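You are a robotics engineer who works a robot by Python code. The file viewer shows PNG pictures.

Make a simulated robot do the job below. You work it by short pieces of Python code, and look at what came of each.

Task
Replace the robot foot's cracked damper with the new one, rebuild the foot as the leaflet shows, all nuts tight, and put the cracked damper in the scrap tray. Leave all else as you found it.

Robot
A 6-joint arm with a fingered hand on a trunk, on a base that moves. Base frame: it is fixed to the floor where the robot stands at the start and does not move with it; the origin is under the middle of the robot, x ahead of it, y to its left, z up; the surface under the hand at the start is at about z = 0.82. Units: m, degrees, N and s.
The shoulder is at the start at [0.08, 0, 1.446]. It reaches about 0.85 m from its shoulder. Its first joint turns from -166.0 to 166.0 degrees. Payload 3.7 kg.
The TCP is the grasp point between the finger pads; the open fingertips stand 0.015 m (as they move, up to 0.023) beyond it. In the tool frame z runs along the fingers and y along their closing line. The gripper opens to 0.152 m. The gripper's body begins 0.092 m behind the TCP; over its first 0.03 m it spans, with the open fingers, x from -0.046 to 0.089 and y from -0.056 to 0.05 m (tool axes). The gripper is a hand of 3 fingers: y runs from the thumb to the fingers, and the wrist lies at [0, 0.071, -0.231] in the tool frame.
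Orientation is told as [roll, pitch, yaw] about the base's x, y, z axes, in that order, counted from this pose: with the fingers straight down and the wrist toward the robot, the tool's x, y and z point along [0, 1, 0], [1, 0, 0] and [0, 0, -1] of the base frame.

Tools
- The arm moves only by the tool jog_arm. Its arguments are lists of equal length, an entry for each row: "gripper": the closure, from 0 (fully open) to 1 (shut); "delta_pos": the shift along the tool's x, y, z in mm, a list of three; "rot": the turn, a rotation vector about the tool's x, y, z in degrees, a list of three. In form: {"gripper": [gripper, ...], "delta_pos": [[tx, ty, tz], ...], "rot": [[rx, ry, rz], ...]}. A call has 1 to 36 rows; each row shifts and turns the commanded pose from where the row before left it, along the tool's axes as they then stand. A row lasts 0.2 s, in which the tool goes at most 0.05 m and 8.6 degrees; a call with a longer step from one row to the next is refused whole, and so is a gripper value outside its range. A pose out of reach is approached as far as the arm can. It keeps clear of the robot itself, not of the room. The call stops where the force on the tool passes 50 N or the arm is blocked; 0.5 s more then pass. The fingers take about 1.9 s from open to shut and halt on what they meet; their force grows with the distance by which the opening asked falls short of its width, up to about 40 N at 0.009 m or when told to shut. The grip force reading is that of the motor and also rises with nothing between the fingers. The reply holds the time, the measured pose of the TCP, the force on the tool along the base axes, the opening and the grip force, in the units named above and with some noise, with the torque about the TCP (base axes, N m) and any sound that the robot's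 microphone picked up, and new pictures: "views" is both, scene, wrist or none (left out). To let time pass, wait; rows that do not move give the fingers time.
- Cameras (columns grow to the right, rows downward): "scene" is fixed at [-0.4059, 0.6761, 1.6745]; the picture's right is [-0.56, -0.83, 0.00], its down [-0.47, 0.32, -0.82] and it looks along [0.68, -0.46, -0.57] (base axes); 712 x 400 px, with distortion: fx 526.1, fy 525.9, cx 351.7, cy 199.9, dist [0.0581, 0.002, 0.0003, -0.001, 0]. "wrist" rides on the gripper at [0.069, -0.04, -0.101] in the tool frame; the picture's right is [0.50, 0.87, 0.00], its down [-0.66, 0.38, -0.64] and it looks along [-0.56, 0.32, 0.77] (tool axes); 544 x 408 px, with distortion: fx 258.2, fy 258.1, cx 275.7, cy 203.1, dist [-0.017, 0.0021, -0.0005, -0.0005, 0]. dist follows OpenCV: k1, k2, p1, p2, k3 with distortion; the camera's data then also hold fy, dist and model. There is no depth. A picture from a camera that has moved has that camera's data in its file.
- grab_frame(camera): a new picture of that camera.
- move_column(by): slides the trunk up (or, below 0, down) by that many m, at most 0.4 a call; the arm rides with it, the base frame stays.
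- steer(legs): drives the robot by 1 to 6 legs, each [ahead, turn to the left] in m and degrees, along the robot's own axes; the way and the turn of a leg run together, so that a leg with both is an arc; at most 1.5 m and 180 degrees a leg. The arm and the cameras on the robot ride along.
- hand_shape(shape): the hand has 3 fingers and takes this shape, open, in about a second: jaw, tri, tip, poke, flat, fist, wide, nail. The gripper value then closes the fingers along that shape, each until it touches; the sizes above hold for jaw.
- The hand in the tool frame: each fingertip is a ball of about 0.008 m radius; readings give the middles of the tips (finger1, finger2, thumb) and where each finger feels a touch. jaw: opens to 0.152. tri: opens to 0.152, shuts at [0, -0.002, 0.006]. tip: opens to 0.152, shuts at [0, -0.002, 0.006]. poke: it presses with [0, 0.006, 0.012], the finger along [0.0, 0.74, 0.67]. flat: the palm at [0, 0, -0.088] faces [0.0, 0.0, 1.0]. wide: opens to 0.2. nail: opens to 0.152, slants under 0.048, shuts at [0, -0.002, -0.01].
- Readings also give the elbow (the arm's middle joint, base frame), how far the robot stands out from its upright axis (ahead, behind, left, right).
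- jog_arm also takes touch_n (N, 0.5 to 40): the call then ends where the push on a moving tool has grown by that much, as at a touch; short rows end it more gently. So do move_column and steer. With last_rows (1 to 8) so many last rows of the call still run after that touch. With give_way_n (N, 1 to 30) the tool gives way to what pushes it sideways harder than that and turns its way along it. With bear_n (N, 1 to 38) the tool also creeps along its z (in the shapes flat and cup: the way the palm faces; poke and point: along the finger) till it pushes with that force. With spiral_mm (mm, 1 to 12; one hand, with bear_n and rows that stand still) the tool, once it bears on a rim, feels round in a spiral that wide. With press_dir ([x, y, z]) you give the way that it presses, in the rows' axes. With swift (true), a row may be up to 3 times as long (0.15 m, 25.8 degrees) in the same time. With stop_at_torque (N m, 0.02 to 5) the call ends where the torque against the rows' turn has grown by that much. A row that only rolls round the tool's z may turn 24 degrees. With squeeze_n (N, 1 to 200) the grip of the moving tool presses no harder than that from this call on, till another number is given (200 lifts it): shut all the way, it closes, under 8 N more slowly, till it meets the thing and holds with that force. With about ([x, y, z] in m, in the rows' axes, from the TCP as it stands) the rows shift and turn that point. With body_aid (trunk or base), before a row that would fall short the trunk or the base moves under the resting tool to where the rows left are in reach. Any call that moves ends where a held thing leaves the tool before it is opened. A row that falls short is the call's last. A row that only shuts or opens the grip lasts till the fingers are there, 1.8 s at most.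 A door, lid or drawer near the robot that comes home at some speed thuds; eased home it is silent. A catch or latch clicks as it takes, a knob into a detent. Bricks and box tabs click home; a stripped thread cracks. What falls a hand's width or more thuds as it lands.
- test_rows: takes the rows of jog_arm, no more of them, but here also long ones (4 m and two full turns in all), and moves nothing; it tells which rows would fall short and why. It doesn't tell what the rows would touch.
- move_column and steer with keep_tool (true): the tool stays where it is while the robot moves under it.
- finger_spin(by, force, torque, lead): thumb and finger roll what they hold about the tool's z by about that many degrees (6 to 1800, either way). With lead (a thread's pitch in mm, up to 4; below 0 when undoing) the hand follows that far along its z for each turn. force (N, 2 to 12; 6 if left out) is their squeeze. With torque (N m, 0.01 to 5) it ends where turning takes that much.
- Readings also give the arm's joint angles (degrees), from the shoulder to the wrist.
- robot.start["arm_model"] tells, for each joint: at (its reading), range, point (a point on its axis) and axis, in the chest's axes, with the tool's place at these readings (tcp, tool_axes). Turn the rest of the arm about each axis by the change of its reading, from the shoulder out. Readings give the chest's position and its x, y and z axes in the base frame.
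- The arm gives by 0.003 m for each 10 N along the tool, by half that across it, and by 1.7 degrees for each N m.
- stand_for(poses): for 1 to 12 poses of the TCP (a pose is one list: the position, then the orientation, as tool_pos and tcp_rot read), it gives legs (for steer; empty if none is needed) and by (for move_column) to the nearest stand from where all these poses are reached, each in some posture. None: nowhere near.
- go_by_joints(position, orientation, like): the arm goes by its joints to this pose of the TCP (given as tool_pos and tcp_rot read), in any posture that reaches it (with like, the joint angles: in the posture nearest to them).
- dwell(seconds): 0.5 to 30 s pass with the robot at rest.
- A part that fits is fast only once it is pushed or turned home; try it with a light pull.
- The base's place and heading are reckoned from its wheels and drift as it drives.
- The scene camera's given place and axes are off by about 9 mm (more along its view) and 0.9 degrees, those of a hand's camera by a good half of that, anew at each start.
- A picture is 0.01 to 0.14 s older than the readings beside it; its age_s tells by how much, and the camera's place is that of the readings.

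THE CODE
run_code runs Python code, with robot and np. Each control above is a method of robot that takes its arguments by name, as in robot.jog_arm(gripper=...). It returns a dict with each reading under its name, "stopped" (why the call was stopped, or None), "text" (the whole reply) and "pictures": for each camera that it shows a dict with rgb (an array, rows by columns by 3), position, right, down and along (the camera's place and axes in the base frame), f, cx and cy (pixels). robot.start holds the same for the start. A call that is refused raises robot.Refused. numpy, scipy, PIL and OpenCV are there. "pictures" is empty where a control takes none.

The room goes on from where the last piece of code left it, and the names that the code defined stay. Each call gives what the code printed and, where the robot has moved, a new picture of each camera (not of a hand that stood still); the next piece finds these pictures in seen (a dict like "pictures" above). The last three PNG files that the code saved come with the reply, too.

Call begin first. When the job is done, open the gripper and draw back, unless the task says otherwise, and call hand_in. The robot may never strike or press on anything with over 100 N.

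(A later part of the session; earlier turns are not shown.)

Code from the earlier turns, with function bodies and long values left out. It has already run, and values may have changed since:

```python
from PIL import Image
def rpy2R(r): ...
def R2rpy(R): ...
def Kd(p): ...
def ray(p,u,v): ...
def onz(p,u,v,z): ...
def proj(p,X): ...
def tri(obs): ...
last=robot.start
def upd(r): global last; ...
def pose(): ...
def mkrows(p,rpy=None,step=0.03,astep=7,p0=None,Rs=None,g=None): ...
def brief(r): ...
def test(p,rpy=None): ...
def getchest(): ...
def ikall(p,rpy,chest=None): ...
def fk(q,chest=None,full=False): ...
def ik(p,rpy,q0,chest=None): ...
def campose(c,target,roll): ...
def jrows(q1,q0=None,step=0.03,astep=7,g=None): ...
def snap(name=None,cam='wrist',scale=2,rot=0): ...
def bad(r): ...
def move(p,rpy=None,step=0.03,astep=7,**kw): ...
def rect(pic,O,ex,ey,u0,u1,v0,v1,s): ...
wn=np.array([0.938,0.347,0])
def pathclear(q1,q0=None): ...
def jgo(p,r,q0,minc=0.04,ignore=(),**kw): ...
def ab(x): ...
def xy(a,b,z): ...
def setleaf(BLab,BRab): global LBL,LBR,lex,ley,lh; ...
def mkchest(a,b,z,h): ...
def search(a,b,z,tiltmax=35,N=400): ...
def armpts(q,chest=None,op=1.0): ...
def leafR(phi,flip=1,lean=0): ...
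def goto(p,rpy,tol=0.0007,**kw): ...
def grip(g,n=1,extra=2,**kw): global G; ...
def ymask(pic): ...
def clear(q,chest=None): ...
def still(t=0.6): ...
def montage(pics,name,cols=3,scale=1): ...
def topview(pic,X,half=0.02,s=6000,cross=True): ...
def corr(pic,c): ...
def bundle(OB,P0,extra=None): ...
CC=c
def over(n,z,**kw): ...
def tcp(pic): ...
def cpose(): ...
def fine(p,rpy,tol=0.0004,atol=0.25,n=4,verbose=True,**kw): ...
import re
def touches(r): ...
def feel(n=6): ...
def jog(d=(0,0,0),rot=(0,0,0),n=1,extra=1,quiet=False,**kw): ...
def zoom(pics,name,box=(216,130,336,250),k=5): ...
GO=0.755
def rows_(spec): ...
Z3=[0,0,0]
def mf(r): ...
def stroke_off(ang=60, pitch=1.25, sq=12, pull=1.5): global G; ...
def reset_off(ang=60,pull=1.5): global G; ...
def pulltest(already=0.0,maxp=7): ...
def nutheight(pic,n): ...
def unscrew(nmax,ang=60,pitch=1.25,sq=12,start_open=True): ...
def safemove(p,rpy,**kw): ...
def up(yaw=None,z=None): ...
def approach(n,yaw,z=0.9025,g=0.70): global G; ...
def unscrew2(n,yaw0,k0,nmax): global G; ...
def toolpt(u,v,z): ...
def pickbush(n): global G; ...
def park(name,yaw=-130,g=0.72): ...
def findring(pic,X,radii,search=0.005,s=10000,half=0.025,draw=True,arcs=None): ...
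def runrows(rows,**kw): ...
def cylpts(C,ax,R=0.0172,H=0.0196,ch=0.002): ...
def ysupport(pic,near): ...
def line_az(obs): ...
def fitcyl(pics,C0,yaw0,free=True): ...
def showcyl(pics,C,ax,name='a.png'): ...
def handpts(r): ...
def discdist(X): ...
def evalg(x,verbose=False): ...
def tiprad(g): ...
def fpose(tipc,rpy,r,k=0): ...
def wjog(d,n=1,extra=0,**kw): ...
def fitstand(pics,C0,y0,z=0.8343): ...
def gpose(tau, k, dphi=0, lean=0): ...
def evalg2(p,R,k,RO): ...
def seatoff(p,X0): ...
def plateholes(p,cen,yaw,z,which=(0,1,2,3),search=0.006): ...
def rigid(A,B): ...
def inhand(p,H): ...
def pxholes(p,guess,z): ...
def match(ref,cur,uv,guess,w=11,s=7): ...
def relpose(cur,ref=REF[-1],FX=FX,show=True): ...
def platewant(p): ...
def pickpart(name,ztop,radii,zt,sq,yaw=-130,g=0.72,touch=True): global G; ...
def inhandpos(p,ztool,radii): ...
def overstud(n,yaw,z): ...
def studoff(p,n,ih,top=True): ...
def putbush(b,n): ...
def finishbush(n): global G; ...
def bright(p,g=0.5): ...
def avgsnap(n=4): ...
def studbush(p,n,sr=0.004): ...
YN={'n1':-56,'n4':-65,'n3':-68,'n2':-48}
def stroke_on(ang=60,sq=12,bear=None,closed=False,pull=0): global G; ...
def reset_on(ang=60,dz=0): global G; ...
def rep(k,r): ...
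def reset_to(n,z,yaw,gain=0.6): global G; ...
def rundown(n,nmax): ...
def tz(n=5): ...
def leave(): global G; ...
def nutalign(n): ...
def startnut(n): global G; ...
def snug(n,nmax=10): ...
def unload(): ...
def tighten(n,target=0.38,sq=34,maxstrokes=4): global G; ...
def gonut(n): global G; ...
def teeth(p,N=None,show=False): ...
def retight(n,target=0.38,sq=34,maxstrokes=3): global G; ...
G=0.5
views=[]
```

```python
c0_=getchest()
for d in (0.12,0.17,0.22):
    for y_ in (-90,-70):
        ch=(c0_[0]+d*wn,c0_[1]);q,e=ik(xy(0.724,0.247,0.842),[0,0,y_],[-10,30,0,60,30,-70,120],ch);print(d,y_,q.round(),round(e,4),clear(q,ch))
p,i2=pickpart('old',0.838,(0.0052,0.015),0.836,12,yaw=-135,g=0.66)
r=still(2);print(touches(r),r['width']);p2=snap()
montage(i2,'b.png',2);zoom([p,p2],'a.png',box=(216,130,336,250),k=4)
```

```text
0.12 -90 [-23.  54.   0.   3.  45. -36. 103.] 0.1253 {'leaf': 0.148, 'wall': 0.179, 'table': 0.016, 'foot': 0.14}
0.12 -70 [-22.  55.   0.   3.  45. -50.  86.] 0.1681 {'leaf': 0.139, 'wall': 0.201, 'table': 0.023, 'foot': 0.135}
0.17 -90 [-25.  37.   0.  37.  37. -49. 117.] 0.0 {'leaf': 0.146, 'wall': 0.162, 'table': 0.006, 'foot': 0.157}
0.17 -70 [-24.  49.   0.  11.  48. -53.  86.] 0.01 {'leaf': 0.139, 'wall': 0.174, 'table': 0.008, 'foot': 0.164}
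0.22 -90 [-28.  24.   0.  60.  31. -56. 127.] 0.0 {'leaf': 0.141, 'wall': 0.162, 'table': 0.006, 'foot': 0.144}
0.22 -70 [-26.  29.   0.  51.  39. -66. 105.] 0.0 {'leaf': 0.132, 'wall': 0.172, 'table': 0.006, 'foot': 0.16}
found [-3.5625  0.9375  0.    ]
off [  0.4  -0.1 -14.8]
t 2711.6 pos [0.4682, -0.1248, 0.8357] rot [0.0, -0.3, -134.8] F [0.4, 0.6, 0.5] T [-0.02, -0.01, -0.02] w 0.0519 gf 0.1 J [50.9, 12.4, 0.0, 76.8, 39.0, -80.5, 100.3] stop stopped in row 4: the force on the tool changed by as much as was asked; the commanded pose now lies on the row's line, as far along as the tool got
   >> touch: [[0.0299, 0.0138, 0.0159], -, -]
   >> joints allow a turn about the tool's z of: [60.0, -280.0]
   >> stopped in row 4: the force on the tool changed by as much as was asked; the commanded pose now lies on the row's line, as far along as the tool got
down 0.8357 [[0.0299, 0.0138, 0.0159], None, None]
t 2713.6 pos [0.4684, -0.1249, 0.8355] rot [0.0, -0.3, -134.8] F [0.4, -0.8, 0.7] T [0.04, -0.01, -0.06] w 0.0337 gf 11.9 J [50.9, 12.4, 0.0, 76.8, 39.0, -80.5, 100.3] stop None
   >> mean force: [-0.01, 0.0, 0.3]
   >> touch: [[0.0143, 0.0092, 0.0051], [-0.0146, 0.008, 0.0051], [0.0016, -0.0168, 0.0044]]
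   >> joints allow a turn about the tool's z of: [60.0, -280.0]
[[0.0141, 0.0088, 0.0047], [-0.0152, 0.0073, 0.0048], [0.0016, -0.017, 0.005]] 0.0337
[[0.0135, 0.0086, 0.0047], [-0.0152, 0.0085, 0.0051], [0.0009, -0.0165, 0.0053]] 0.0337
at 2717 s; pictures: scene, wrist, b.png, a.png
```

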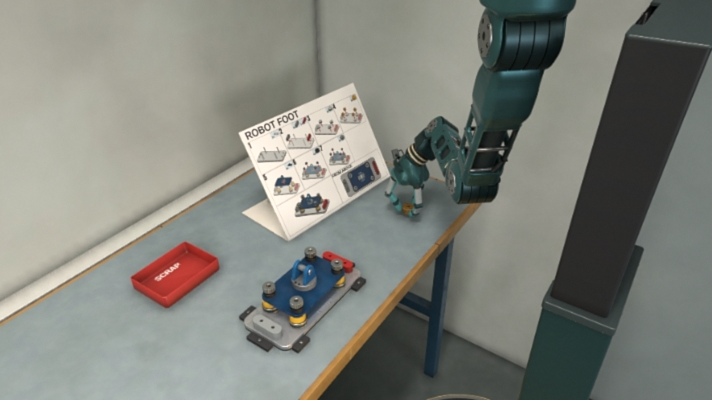

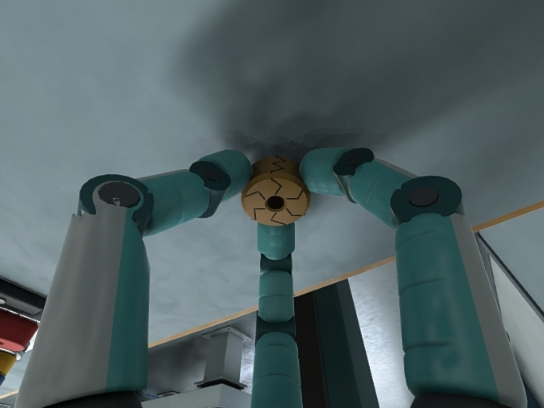

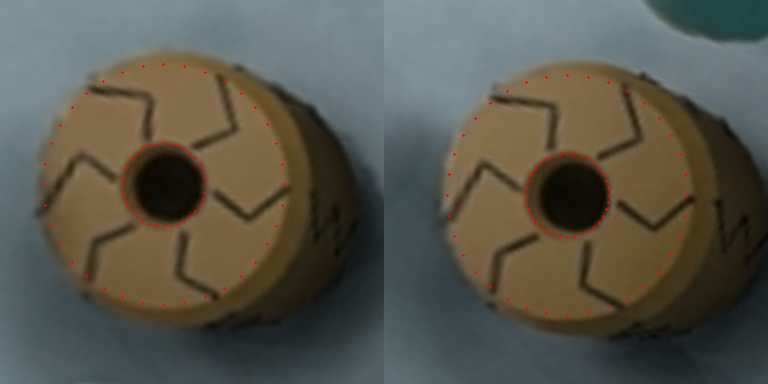

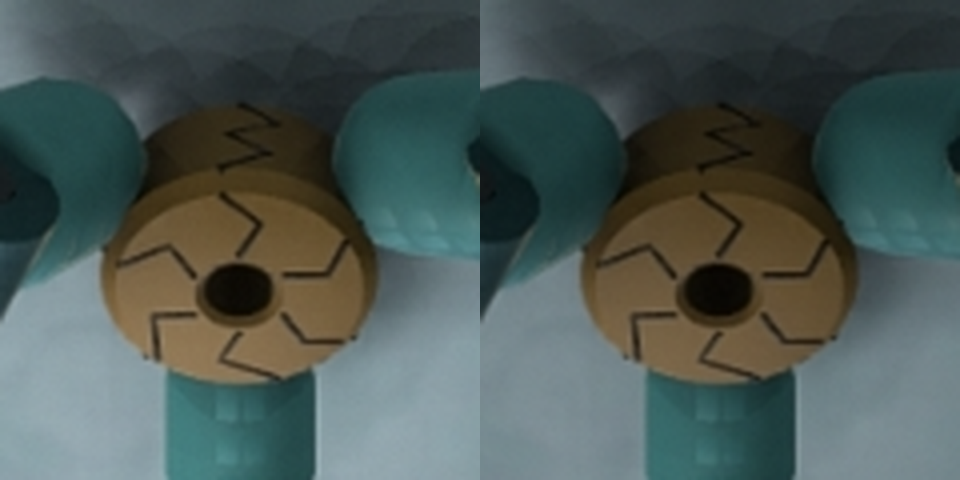

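```python
r=grip(1.0,1,2,squeeze_n=14)
for (a_,b_,z_,y_) in ((0.40,-0.27,0.90,-135),(0.44,-0.08,0.955,-115),(0.52,0.08,0.955,-95),(0.53,0.247,0.945,-90)):
    q,e=ik(xy(a_,b_,z_),[0,0,y_],last['joint angles']);c=pathclear(q);print(q.round(),round(e,4),c)
    assert e<1e-3 and c['leaf']>0.02 and c['foot']>0.0
    r=safemove(xy(a_,b_,z_),[0,0,y_],step=0.011,quiet=True);assert all(t is not None for t in touches(r))
q=np.array(last['joint angles']);c0_=getchest();cs=[clear(q,(c0_[0]+d*wn,c0_[1])) for d in (0,.05,.1,.15,.2)];print(cs)
assert min(c['leaf'] for c in cs)>0.05
r=upd(robot.steer(legs=[[0.195,0]],touch_n=6));brief(r);r=still(1.5);print(ab(np.array(last['tool_pos'])),touches(r))
```

```text
t 2717.9 pos [0.4665, -0.1235, 0.8468] rot [0.0, -0.3, -134.8] F [0.1, 0.8, -0.3] T [0.0, 0.01, 0.01] w 0.0327 gf 14.1 J [50.8, 12.0, 0.0, 79.8, 38.7, -82.5, 102.1] stop None
   >> mean force: [0.25, -0.09, -0.15]
   >> touch: [[0.0147, 0.0093, 0.0057], [-0.0148, 0.0074, 0.0047], [0.0017, -0.017, 0.0049]]
   >> joints allow a turn about the tool's z of: [60.0, -70.0]
[ 50.  11.   0.  92.  38. -91. 110.] 0.0 {'leaf': 0.123, 'wall': 0.5, 'table': 0.011, 'foot': 0.219}
[ 20.   5.   0. 113.  36. -97. 126.] 0.0 {'leaf': 0.131, 'wall': 0.447, 'table': 0.064, 'foot': 0.039}
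[ -6.  18.   0.  95.  34. -90. 127.] 0.0 {'leaf': 0.108, 'wall': 0.365, 'table': 0.117, 'foot': 0.007}
[-27.  28.   0.  76.  27. -75. 136.] 0.0001 {'leaf': 0.111, 'wall': 0.351, 'table': 0.109, 'foot': -0.001}
Traceback (most recent call last):
  File "code190", line 4, in <module>
    assert e<1e-3 and c['leaf']>0.02 and c['foot']>0.0
           ^^^^^^^^^^^^^^^^^^^^^^^^^^^^^^^^^^^^^^^^^^^
AssertionError
at 2728 s; pictures: scene, wrist
```

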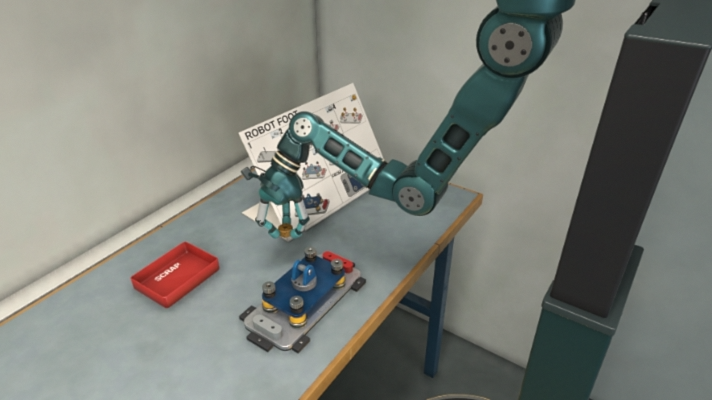

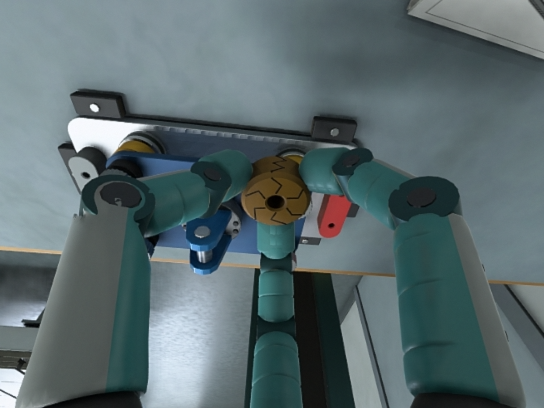

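```python
a_,b_,z_,y_=0.535,0.247,0.962,-90
q,e=ik(xy(a_,b_,z_),[0,0,y_],last['joint angles']);c=pathclear(q);print(q.round(),round(e,4),c)
assert e<1e-3 and c['leaf']>0.02 and c['foot']>0.0
r=safemove(xy(a_,b_,z_),[0,0,y_],step=0.011,quiet=True);assert all(t is not None for t in touches(r))
q=np.array(last['joint angles']);c0_=getchest();cs=[clear(q,(c0_[0]+d*wn,c0_[1])) for d in (0,.05,.1,.15,.2)];print(cs)
assert min(c['leaf'] for c in cs)>0.05
r=upd(robot.steer(legs=[[0.195,0]],touch_n=6));brief(r);r=still(1.5);print(ab(np.array(last['tool_pos'])),touches(r))
pa=snap()
```

```text
[-26.  29.   0.  78.  27. -77. 137.] 0.0001 {'leaf': 0.111, 'wall': 0.348, 'table': 0.119, 'foot': 0.009}
[{'leaf': 0.223, 'wall': 0.354, 'table': 0.126, 'foot': 0.016}, {'leaf': 0.206, 'wall': 0.304, 'table': 0.126, 'foot': 0.045}, {'leaf': 0.197, 'wall': 0.254, 'table': 0.126, 'foot': 0.091}, {'leaf': 0.193, 'wall': 0.204, 'table': 0.126, 'foot': 0.14}, {'leaf': 0.17, 'wall': 0.154, 'table': 0.126, 'foot': 0.159}]
t 2736.4 pos [0.5968, 0.4799, 0.9641] rot [-0.1, -0.1, -90.5] F [0.2, -0.3, 0.0] T [-0.01, -0.02, 0.01] w 0.0318 gf 14.1 J [-26.4, 28.6, 0.0, 78.7, 26.9, -77.5, 138.0] stop None
   >> touch: [[0.0144, 0.0088, 0.005], [-0.0152, 0.0076, 0.0057], [0.0009, -0.0172, 0.0049]]
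[0.7265 0.243  0.9641] [[0.0142, 0.0091, 0.0047], [-0.0146, 0.0091, 0.0051], [0.0013, -0.0167, 0.0044]]
at 2738 s; pictures: scene, wrist
```

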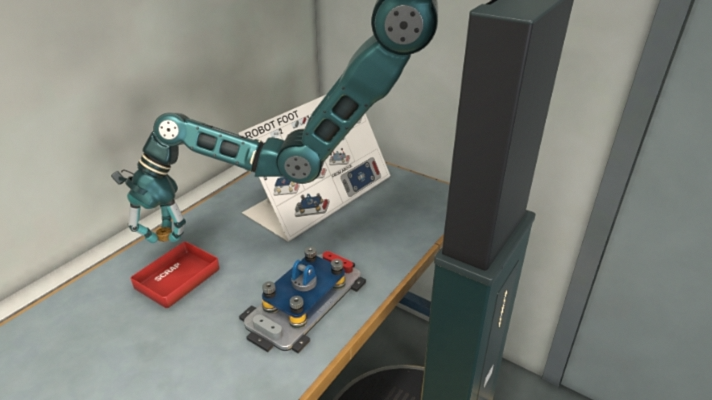

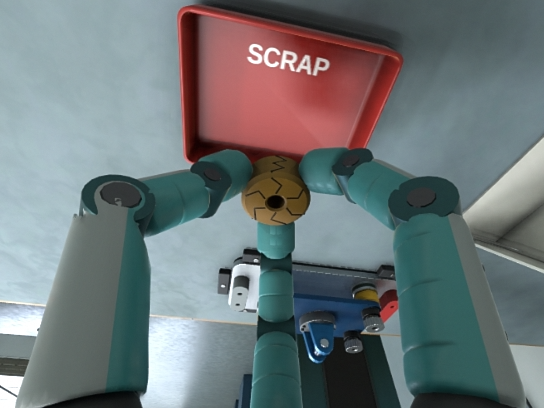

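```python
c=corr(pa,CC);K4=np.array([onz(c,u,v,0.85) for u,v in ((179,6),(405,52),(185,164))]);print([ab(k) for k in K4]);TC=(K4[1]+K4[2])/2;print('centre',ab(TC))
assert np.linalg.norm(TC[:2]-np.array(last['tool_pos'][:2]))<0.03
r=safemove(np.r_[TC[:2],0.88],[0,0,-90],step=0.01,quiet=True)
r=safemove(np.r_[TC[:2],0.852],[0,0,-90],step=0.004,quiet=True,touch_n=3);p0=snap()
r=wjog([0,0,-0.018],n=22,touch_n=2.5);r=still(0.5);print(r['mean force'],touches(r))
assert r['tool_pos'][2]<0.845
r=wjog([0,0,0.0007],n=1,extra=1,quiet=True)
G=0.79;r=grip(0.69,3,2);p1=snap();print(touches(r))
assert all(t is None or t[2]>0.012 for t in touches(r))
r=wjog([0,0,0.03],n=6,extra=0,quiet=True,touch_n=5);r=wjog([0,0,0.09],n=6,extra=1);p2=snap()
montage([p0,p1,p2],'a.png',3)
```

```text
[array([0.7859, 0.3187, 0.85  ]), array([0.785 , 0.1579, 0.85  ]), array([0.6618, 0.3221, 0.85  ])]
centre [0.7234 0.24   0.85  ]
t 2746.9 pos [0.5932, 0.4753, 0.8393] rot [-0.2, 0.0, -89.8] F [0.4, 1.1, 0.7] T [-0.02, -0.04, -0.01] w 0.0323 gf 14.2 J [-26.4, 29.7, 0.0, 49.7, 33.7, -53.5, 122.1] stop stopped in row 22: the force on the tool changed by as much as was asked; the commanded pose now lies on the row's line, as far along as the tool got
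   >> touch: [[0.0143, 0.0089, 0.0068], [-0.015, 0.0074, 0.006], [-0.0003, -0.0177, 0.0044]]
   >> joints allow a turn about the tool's z of: [30.0, -30.0]
   >> stopped in row 22: the force on the tool changed by as much as was asked; the commanded pose now lies on the row's line, as far along as the tool got
[0.11, 0.41, 0.55] [[0.0143, 0.0089, 0.0061], [-0.0148, 0.0088, 0.0054], [0.0015, -0.0175, 0.0049]]
t 2750.6 pos [0.5955, 0.4756, 0.8385] rot [-0.3, 0.0, -89.8] F [0.8, 0.1, 3.0] T [-0.06, 0.07, 0.0] w 0.047 gf 0.1 J [-26.2, 29.8, 0.0, 49.8, 33.7, -53.8, 122.2] stop None
   >> mean force: [0.41, 0.26, 1.14]
   >> touch: [[0.0286, 0.0132, 0.016], [-0.0287, 0.0168, 0.0159], -]
   >> joints allow a turn about the tool's z of: [30.0, -30.0]
[[0.0286, 0.0132, 0.016], [-0.0287, 0.0168, 0.0159], None]
t 2754.0 pos [0.5932, 0.4762, 0.9584] rot [-0.2, 0.0, -89.8] F [0.1, -0.7, 0.0] T [-0.01, 0.01, 0.02] w 0.0462 gf 0.0 J [-26.4, 27.6, 0.0, 80.0, 27.1, -78.0, 137.7] stop None
   >> joints allow a turn about the tool's z of: [30.0, -100.0]
at 2754 s; pictures: scene, wrist, a.png
```

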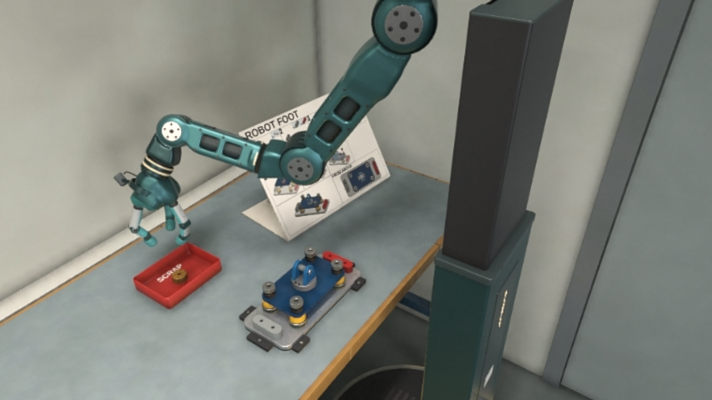

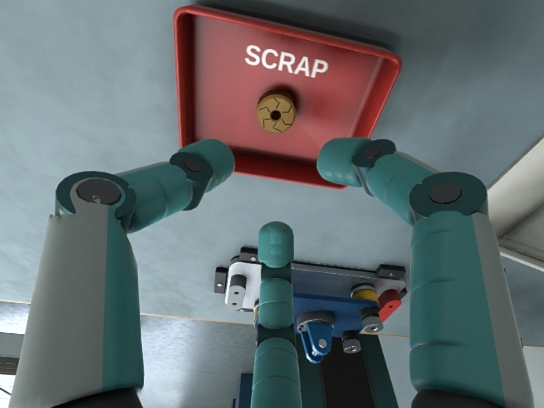

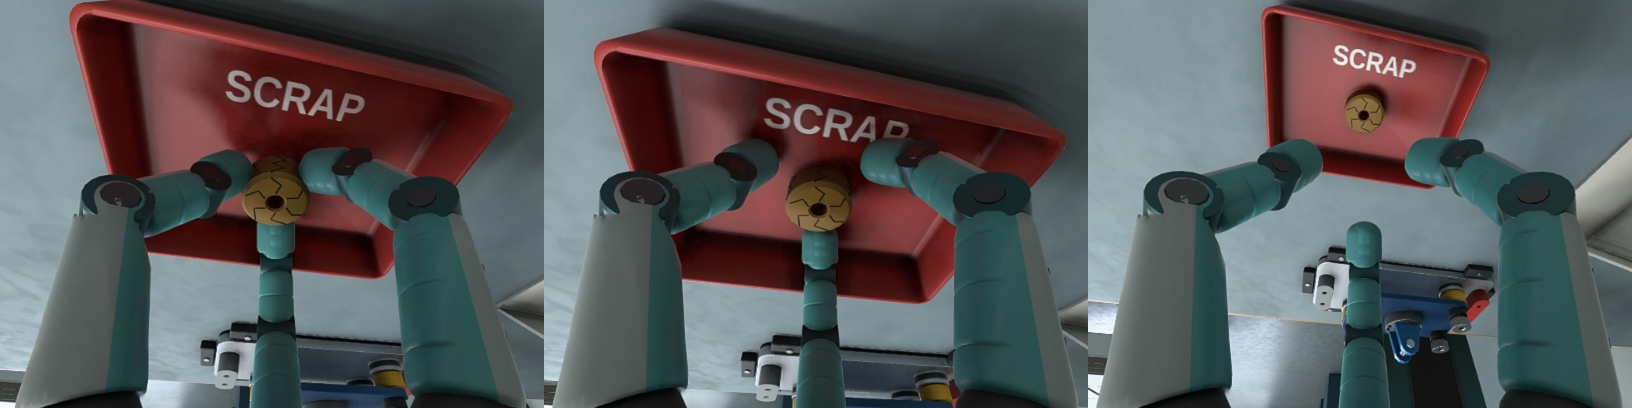

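```python
r=upd(robot.move_column(by=0.04));still(0.5)
r=grip(0.0,4,2)
r=upd(robot.steer(legs=[[-0.22,0]]));brief(r);still(1.5)
pw=avgsnap(2)
r=upd(robot.move_column(by=min(0.06,last['trunk travel left (down, up)'][1]-0.005)));still(0.5)
r=upd(robot.steer(legs=[[-0.10,0]]));brief(r);still(1.5);print(ab(np.array(last['tool_pos'])))
s0=robot.start['pictures']['scene'];s1=snap(None,'scene')
montage([s0,s1],'a.png',1,scale=1.6)
def crop(p): return np.array(Image.fromarray(p['rgb']).crop((225,235,385,360)).resize((800,625),Image.LANCZOS))
montage([crop(s0),crop(s1)],'b.png',2)
Image.fromarray(pw['rgb']).resize((1088,816),Image.LANCZOS).save('c.png')
```

```text
t 2759.2 pos [0.5935, 0.4752, 0.999] rot [-0.2, 0.0, -89.8] F [0.2, -0.1, -0.1] T [-0.02, -0.02, -0.02] w 0.152 gf 0.0 J [-26.4, 27.6, 0.0, 79.7, 27.2, -77.8, 137.6] stop None
   >> mean force: [-0.06, -0.01, -0.08]
   >> joints allow a turn about the tool's z of: [30.0, -100.0]
t 2760.7 pos [0.3805, 0.3999, 1.0017] rot [0.0, 0.0, -89.9] F [-0.7, 0.0, 0.4] T [0.02, -0.05, 0.03] w 0.152 gf 0.1 J [-26.4, 27.6, 0.0, 79.8, 27.1, -77.8, 137.6] stop None
t 2765.3 pos [0.2906, 0.3687, 1.0015] rot [-0.2, -0.1, -89.8] F [-0.3, 1.0, -0.1] T [-0.02, 0.0, 0.03] w 0.152 gf 0.1 J [-26.4, 27.6, 0.0, 79.7, 27.1, -77.8, 137.6] stop None
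[0.4011 0.245  1.0012]
at 2767 s; pictures: scene, wrist, a.png, b.png, c.png
```

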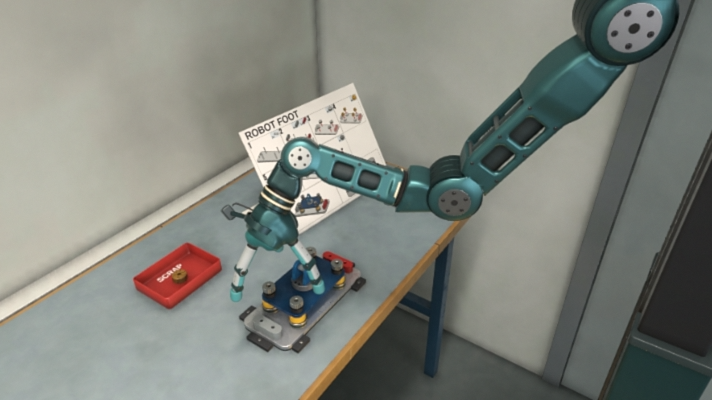

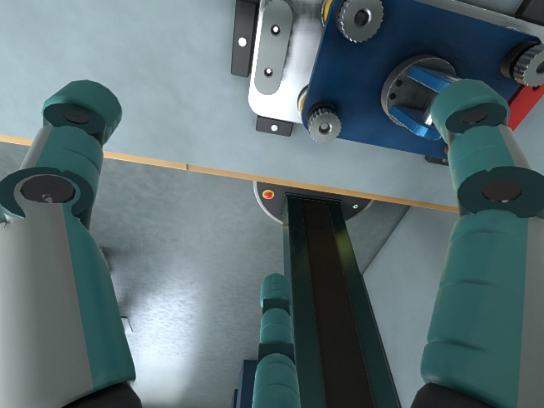

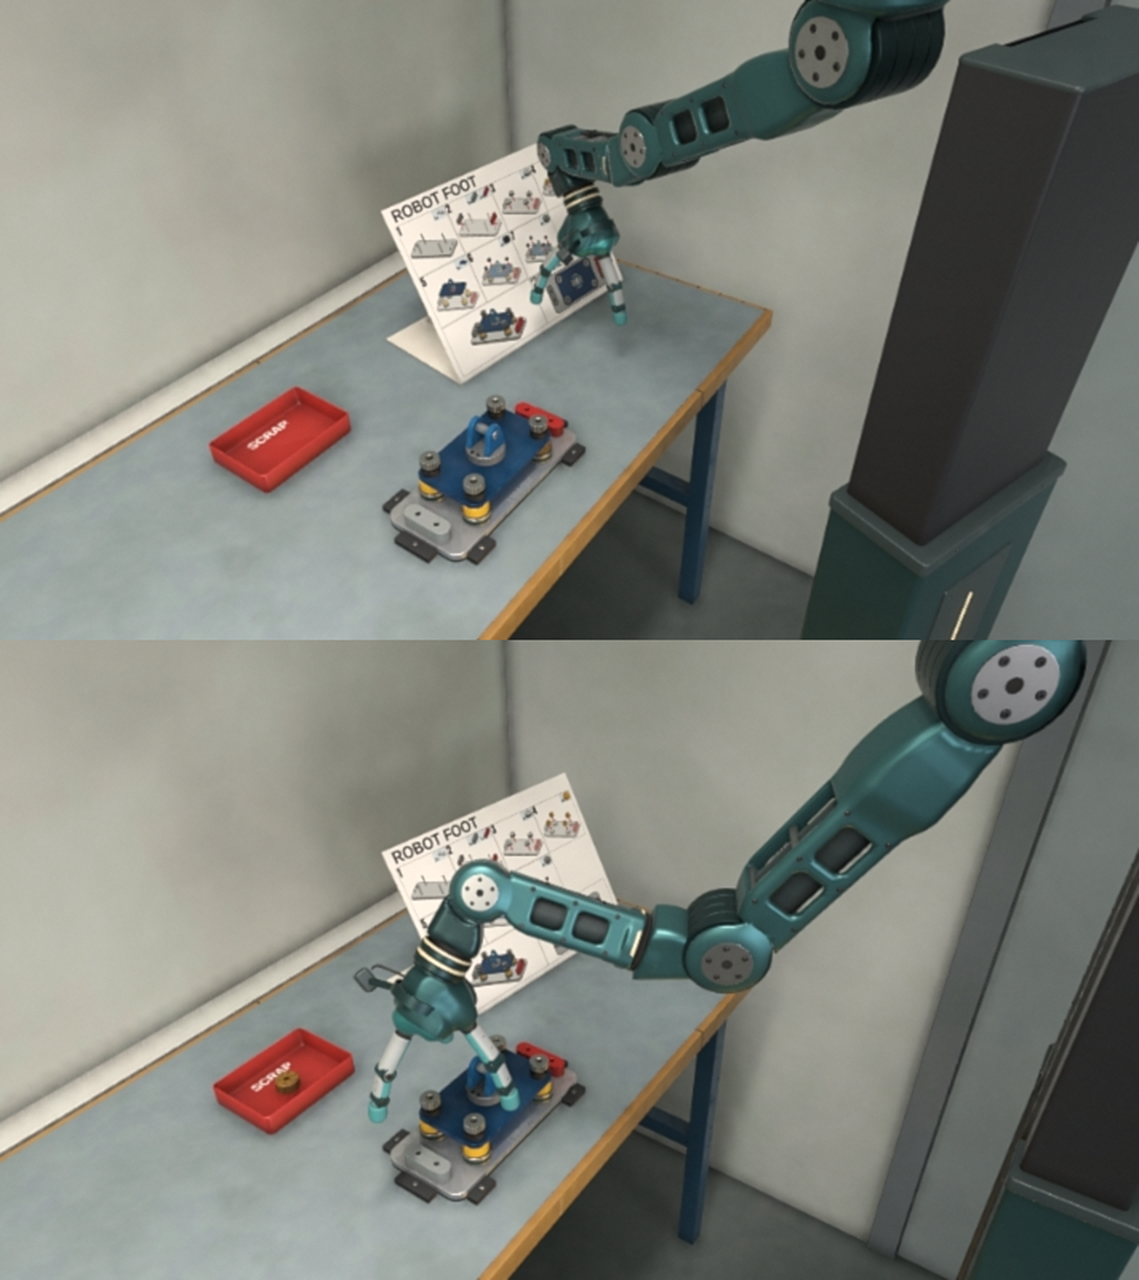

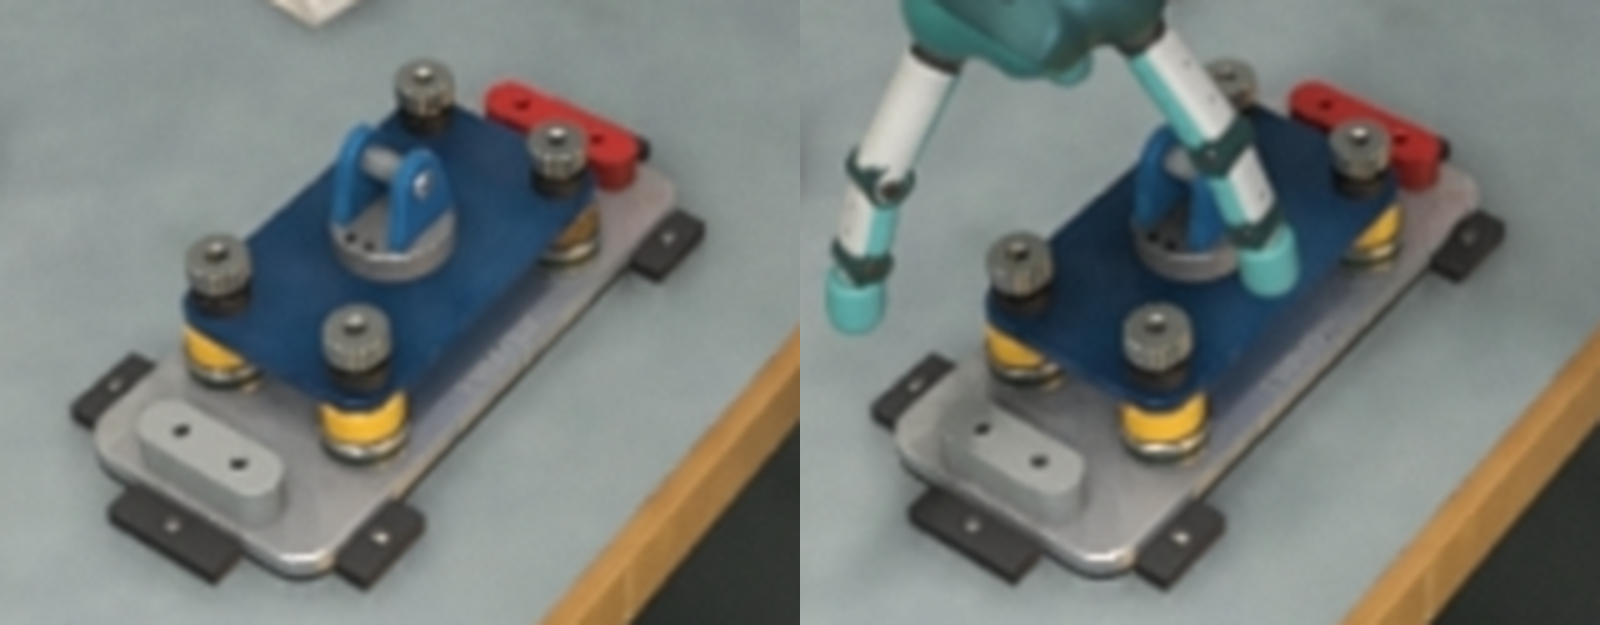

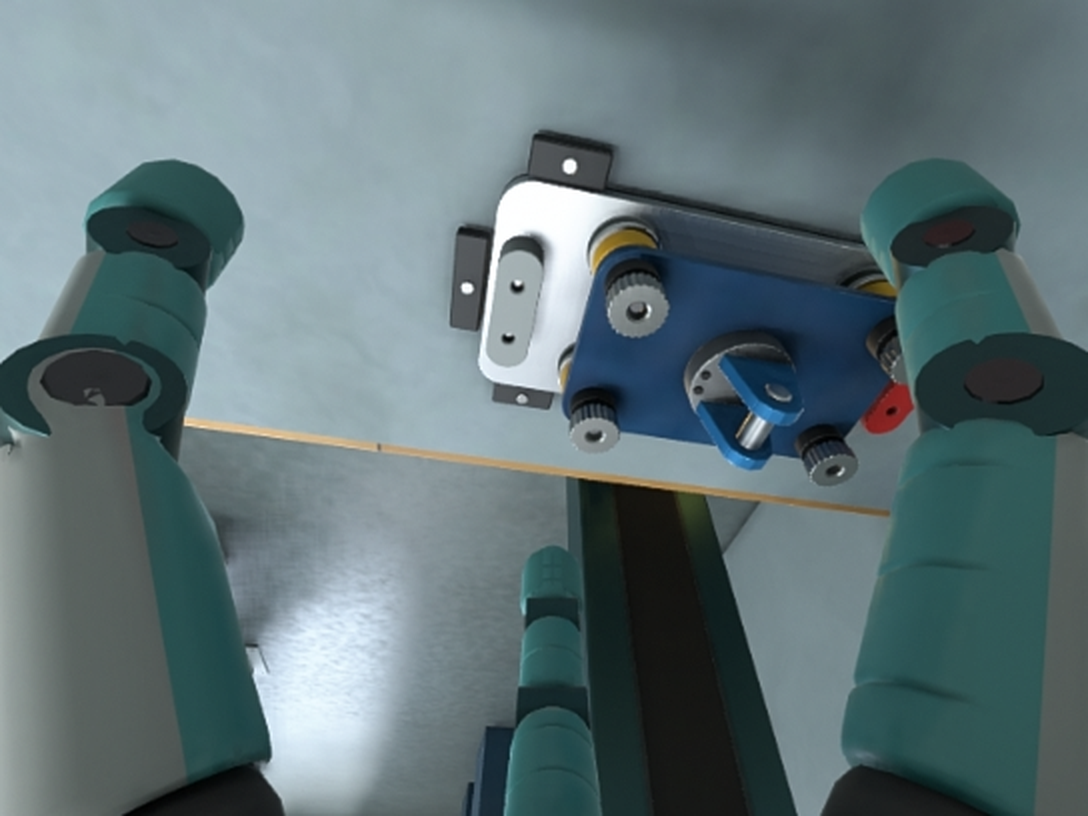

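```python
pt=xy(0.25,0.24,1.10)
q,e=ik(pt,[0,0,-100],last['joint angles']);print(q.round(),e,pathclear(q))
r=safemove(pt,[0,0,-100],step=0.02);r=still(1.0);print(r['width'],r['mean force'])
s1=snap(None,'scene');montage([s0,s1],'a.png',1,scale=1.6);montage([crop(s0),crop(s1)],'b.png',2)
```

```text
[ -40.   14.    0.  126.   13. -102.  167.] 3.1517951486079564e-06 {'leaf': 0.307, 'wall': 0.485, 'table': 0.166, 'foot': 0.056}
t 2769.2 pos [0.1493, 0.3095, 1.1026] rot [0.2, 0.4, -100.2] F [-0.7, 0.2, 0.0] T [-0.05, 0.03, 0.03] w 0.152 gf 0.2 J [-39.9, 14.0, 0.0, 126.7, 12.9, -101.8, 167.1] stop None
   >> joints allow a turn about the tool's z of: [0.0, -40.0]
0.152 [0.07, 0.03, 0.11]
at 2770 s; pictures: scene, wrist, a.png, b.png
```

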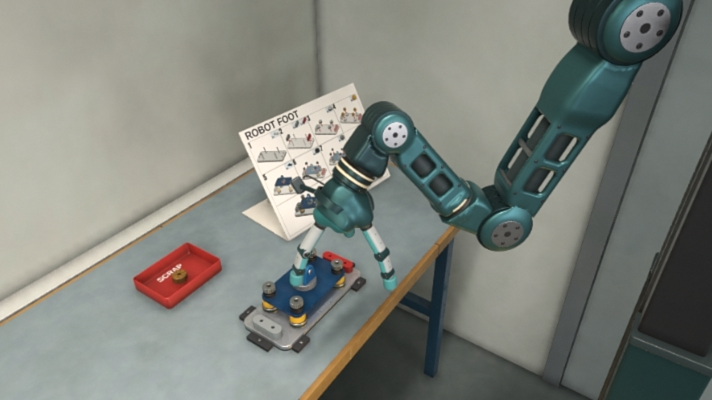

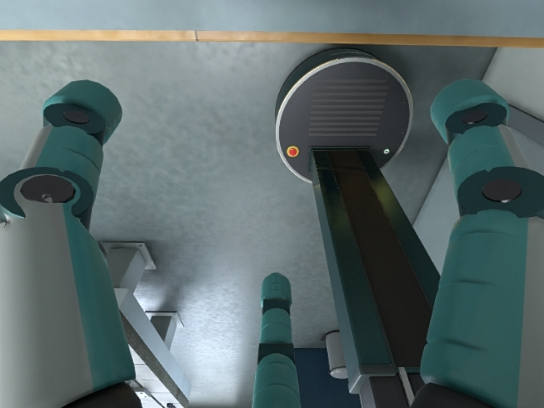

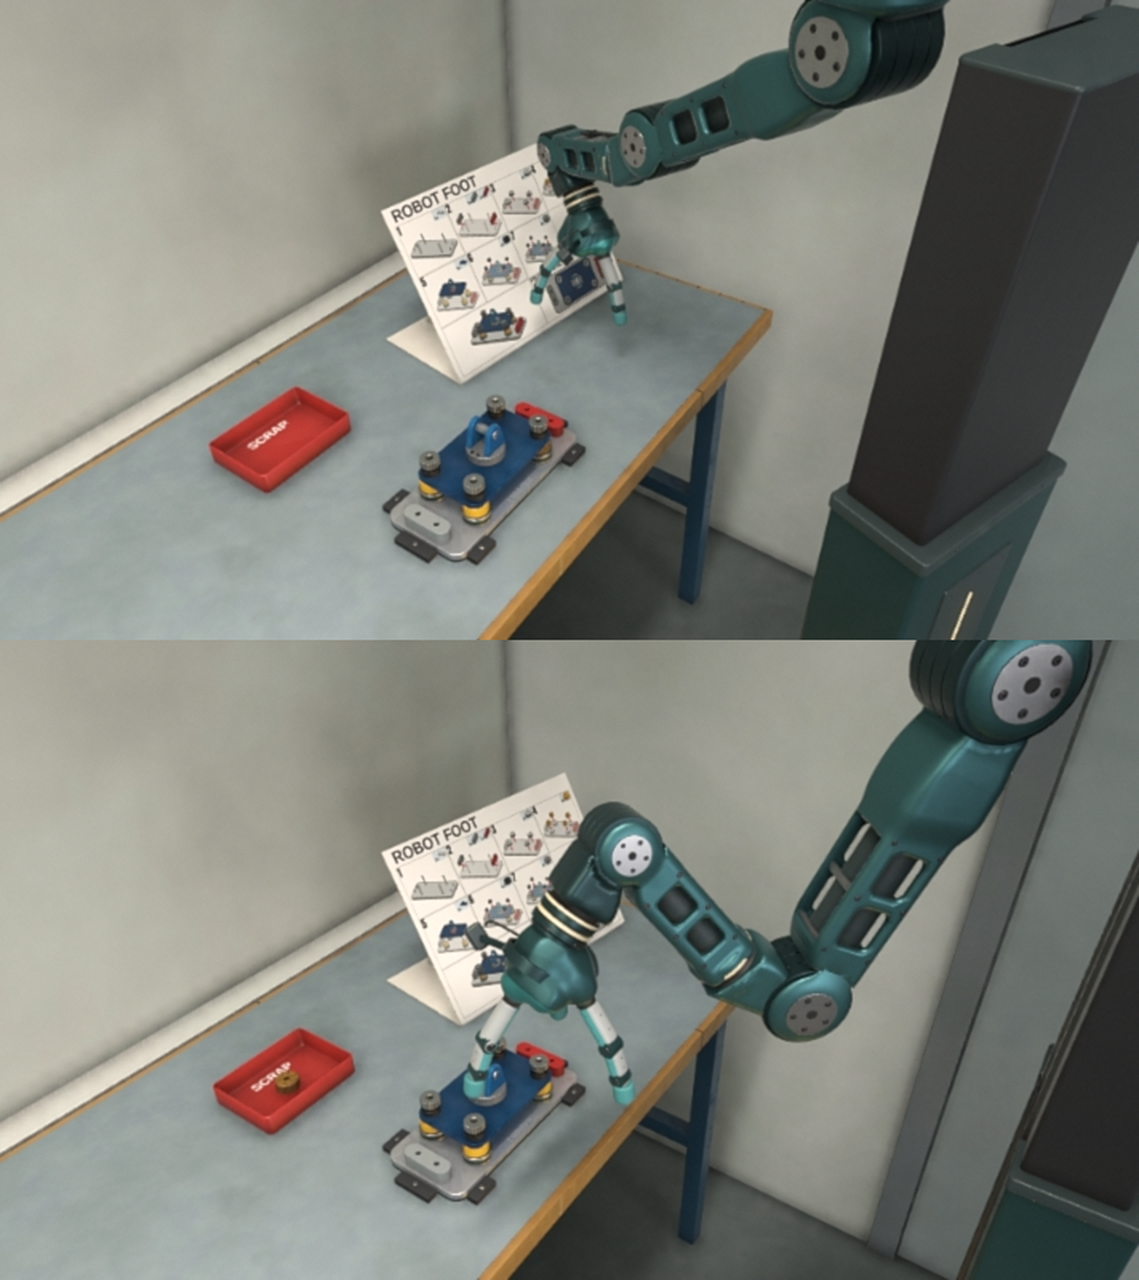

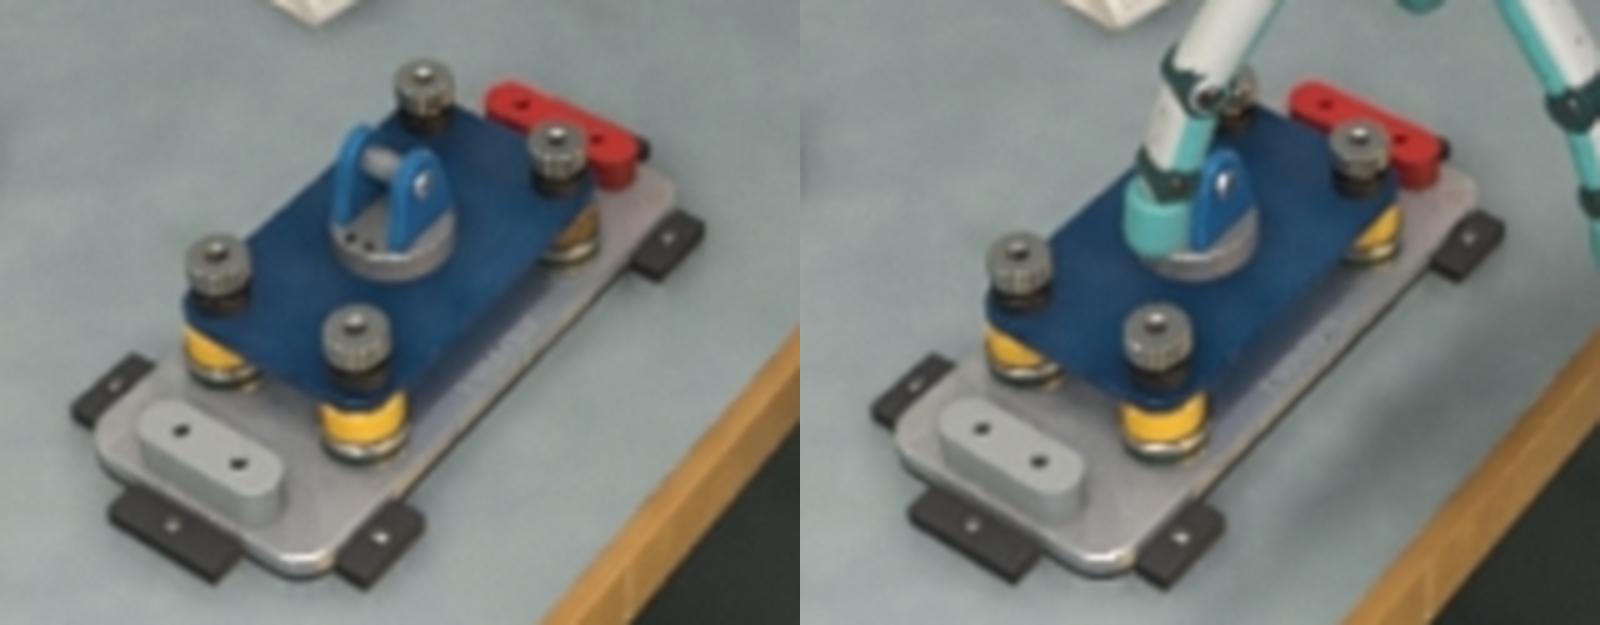

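Request:
hand_in()

```text
Handed in.
```

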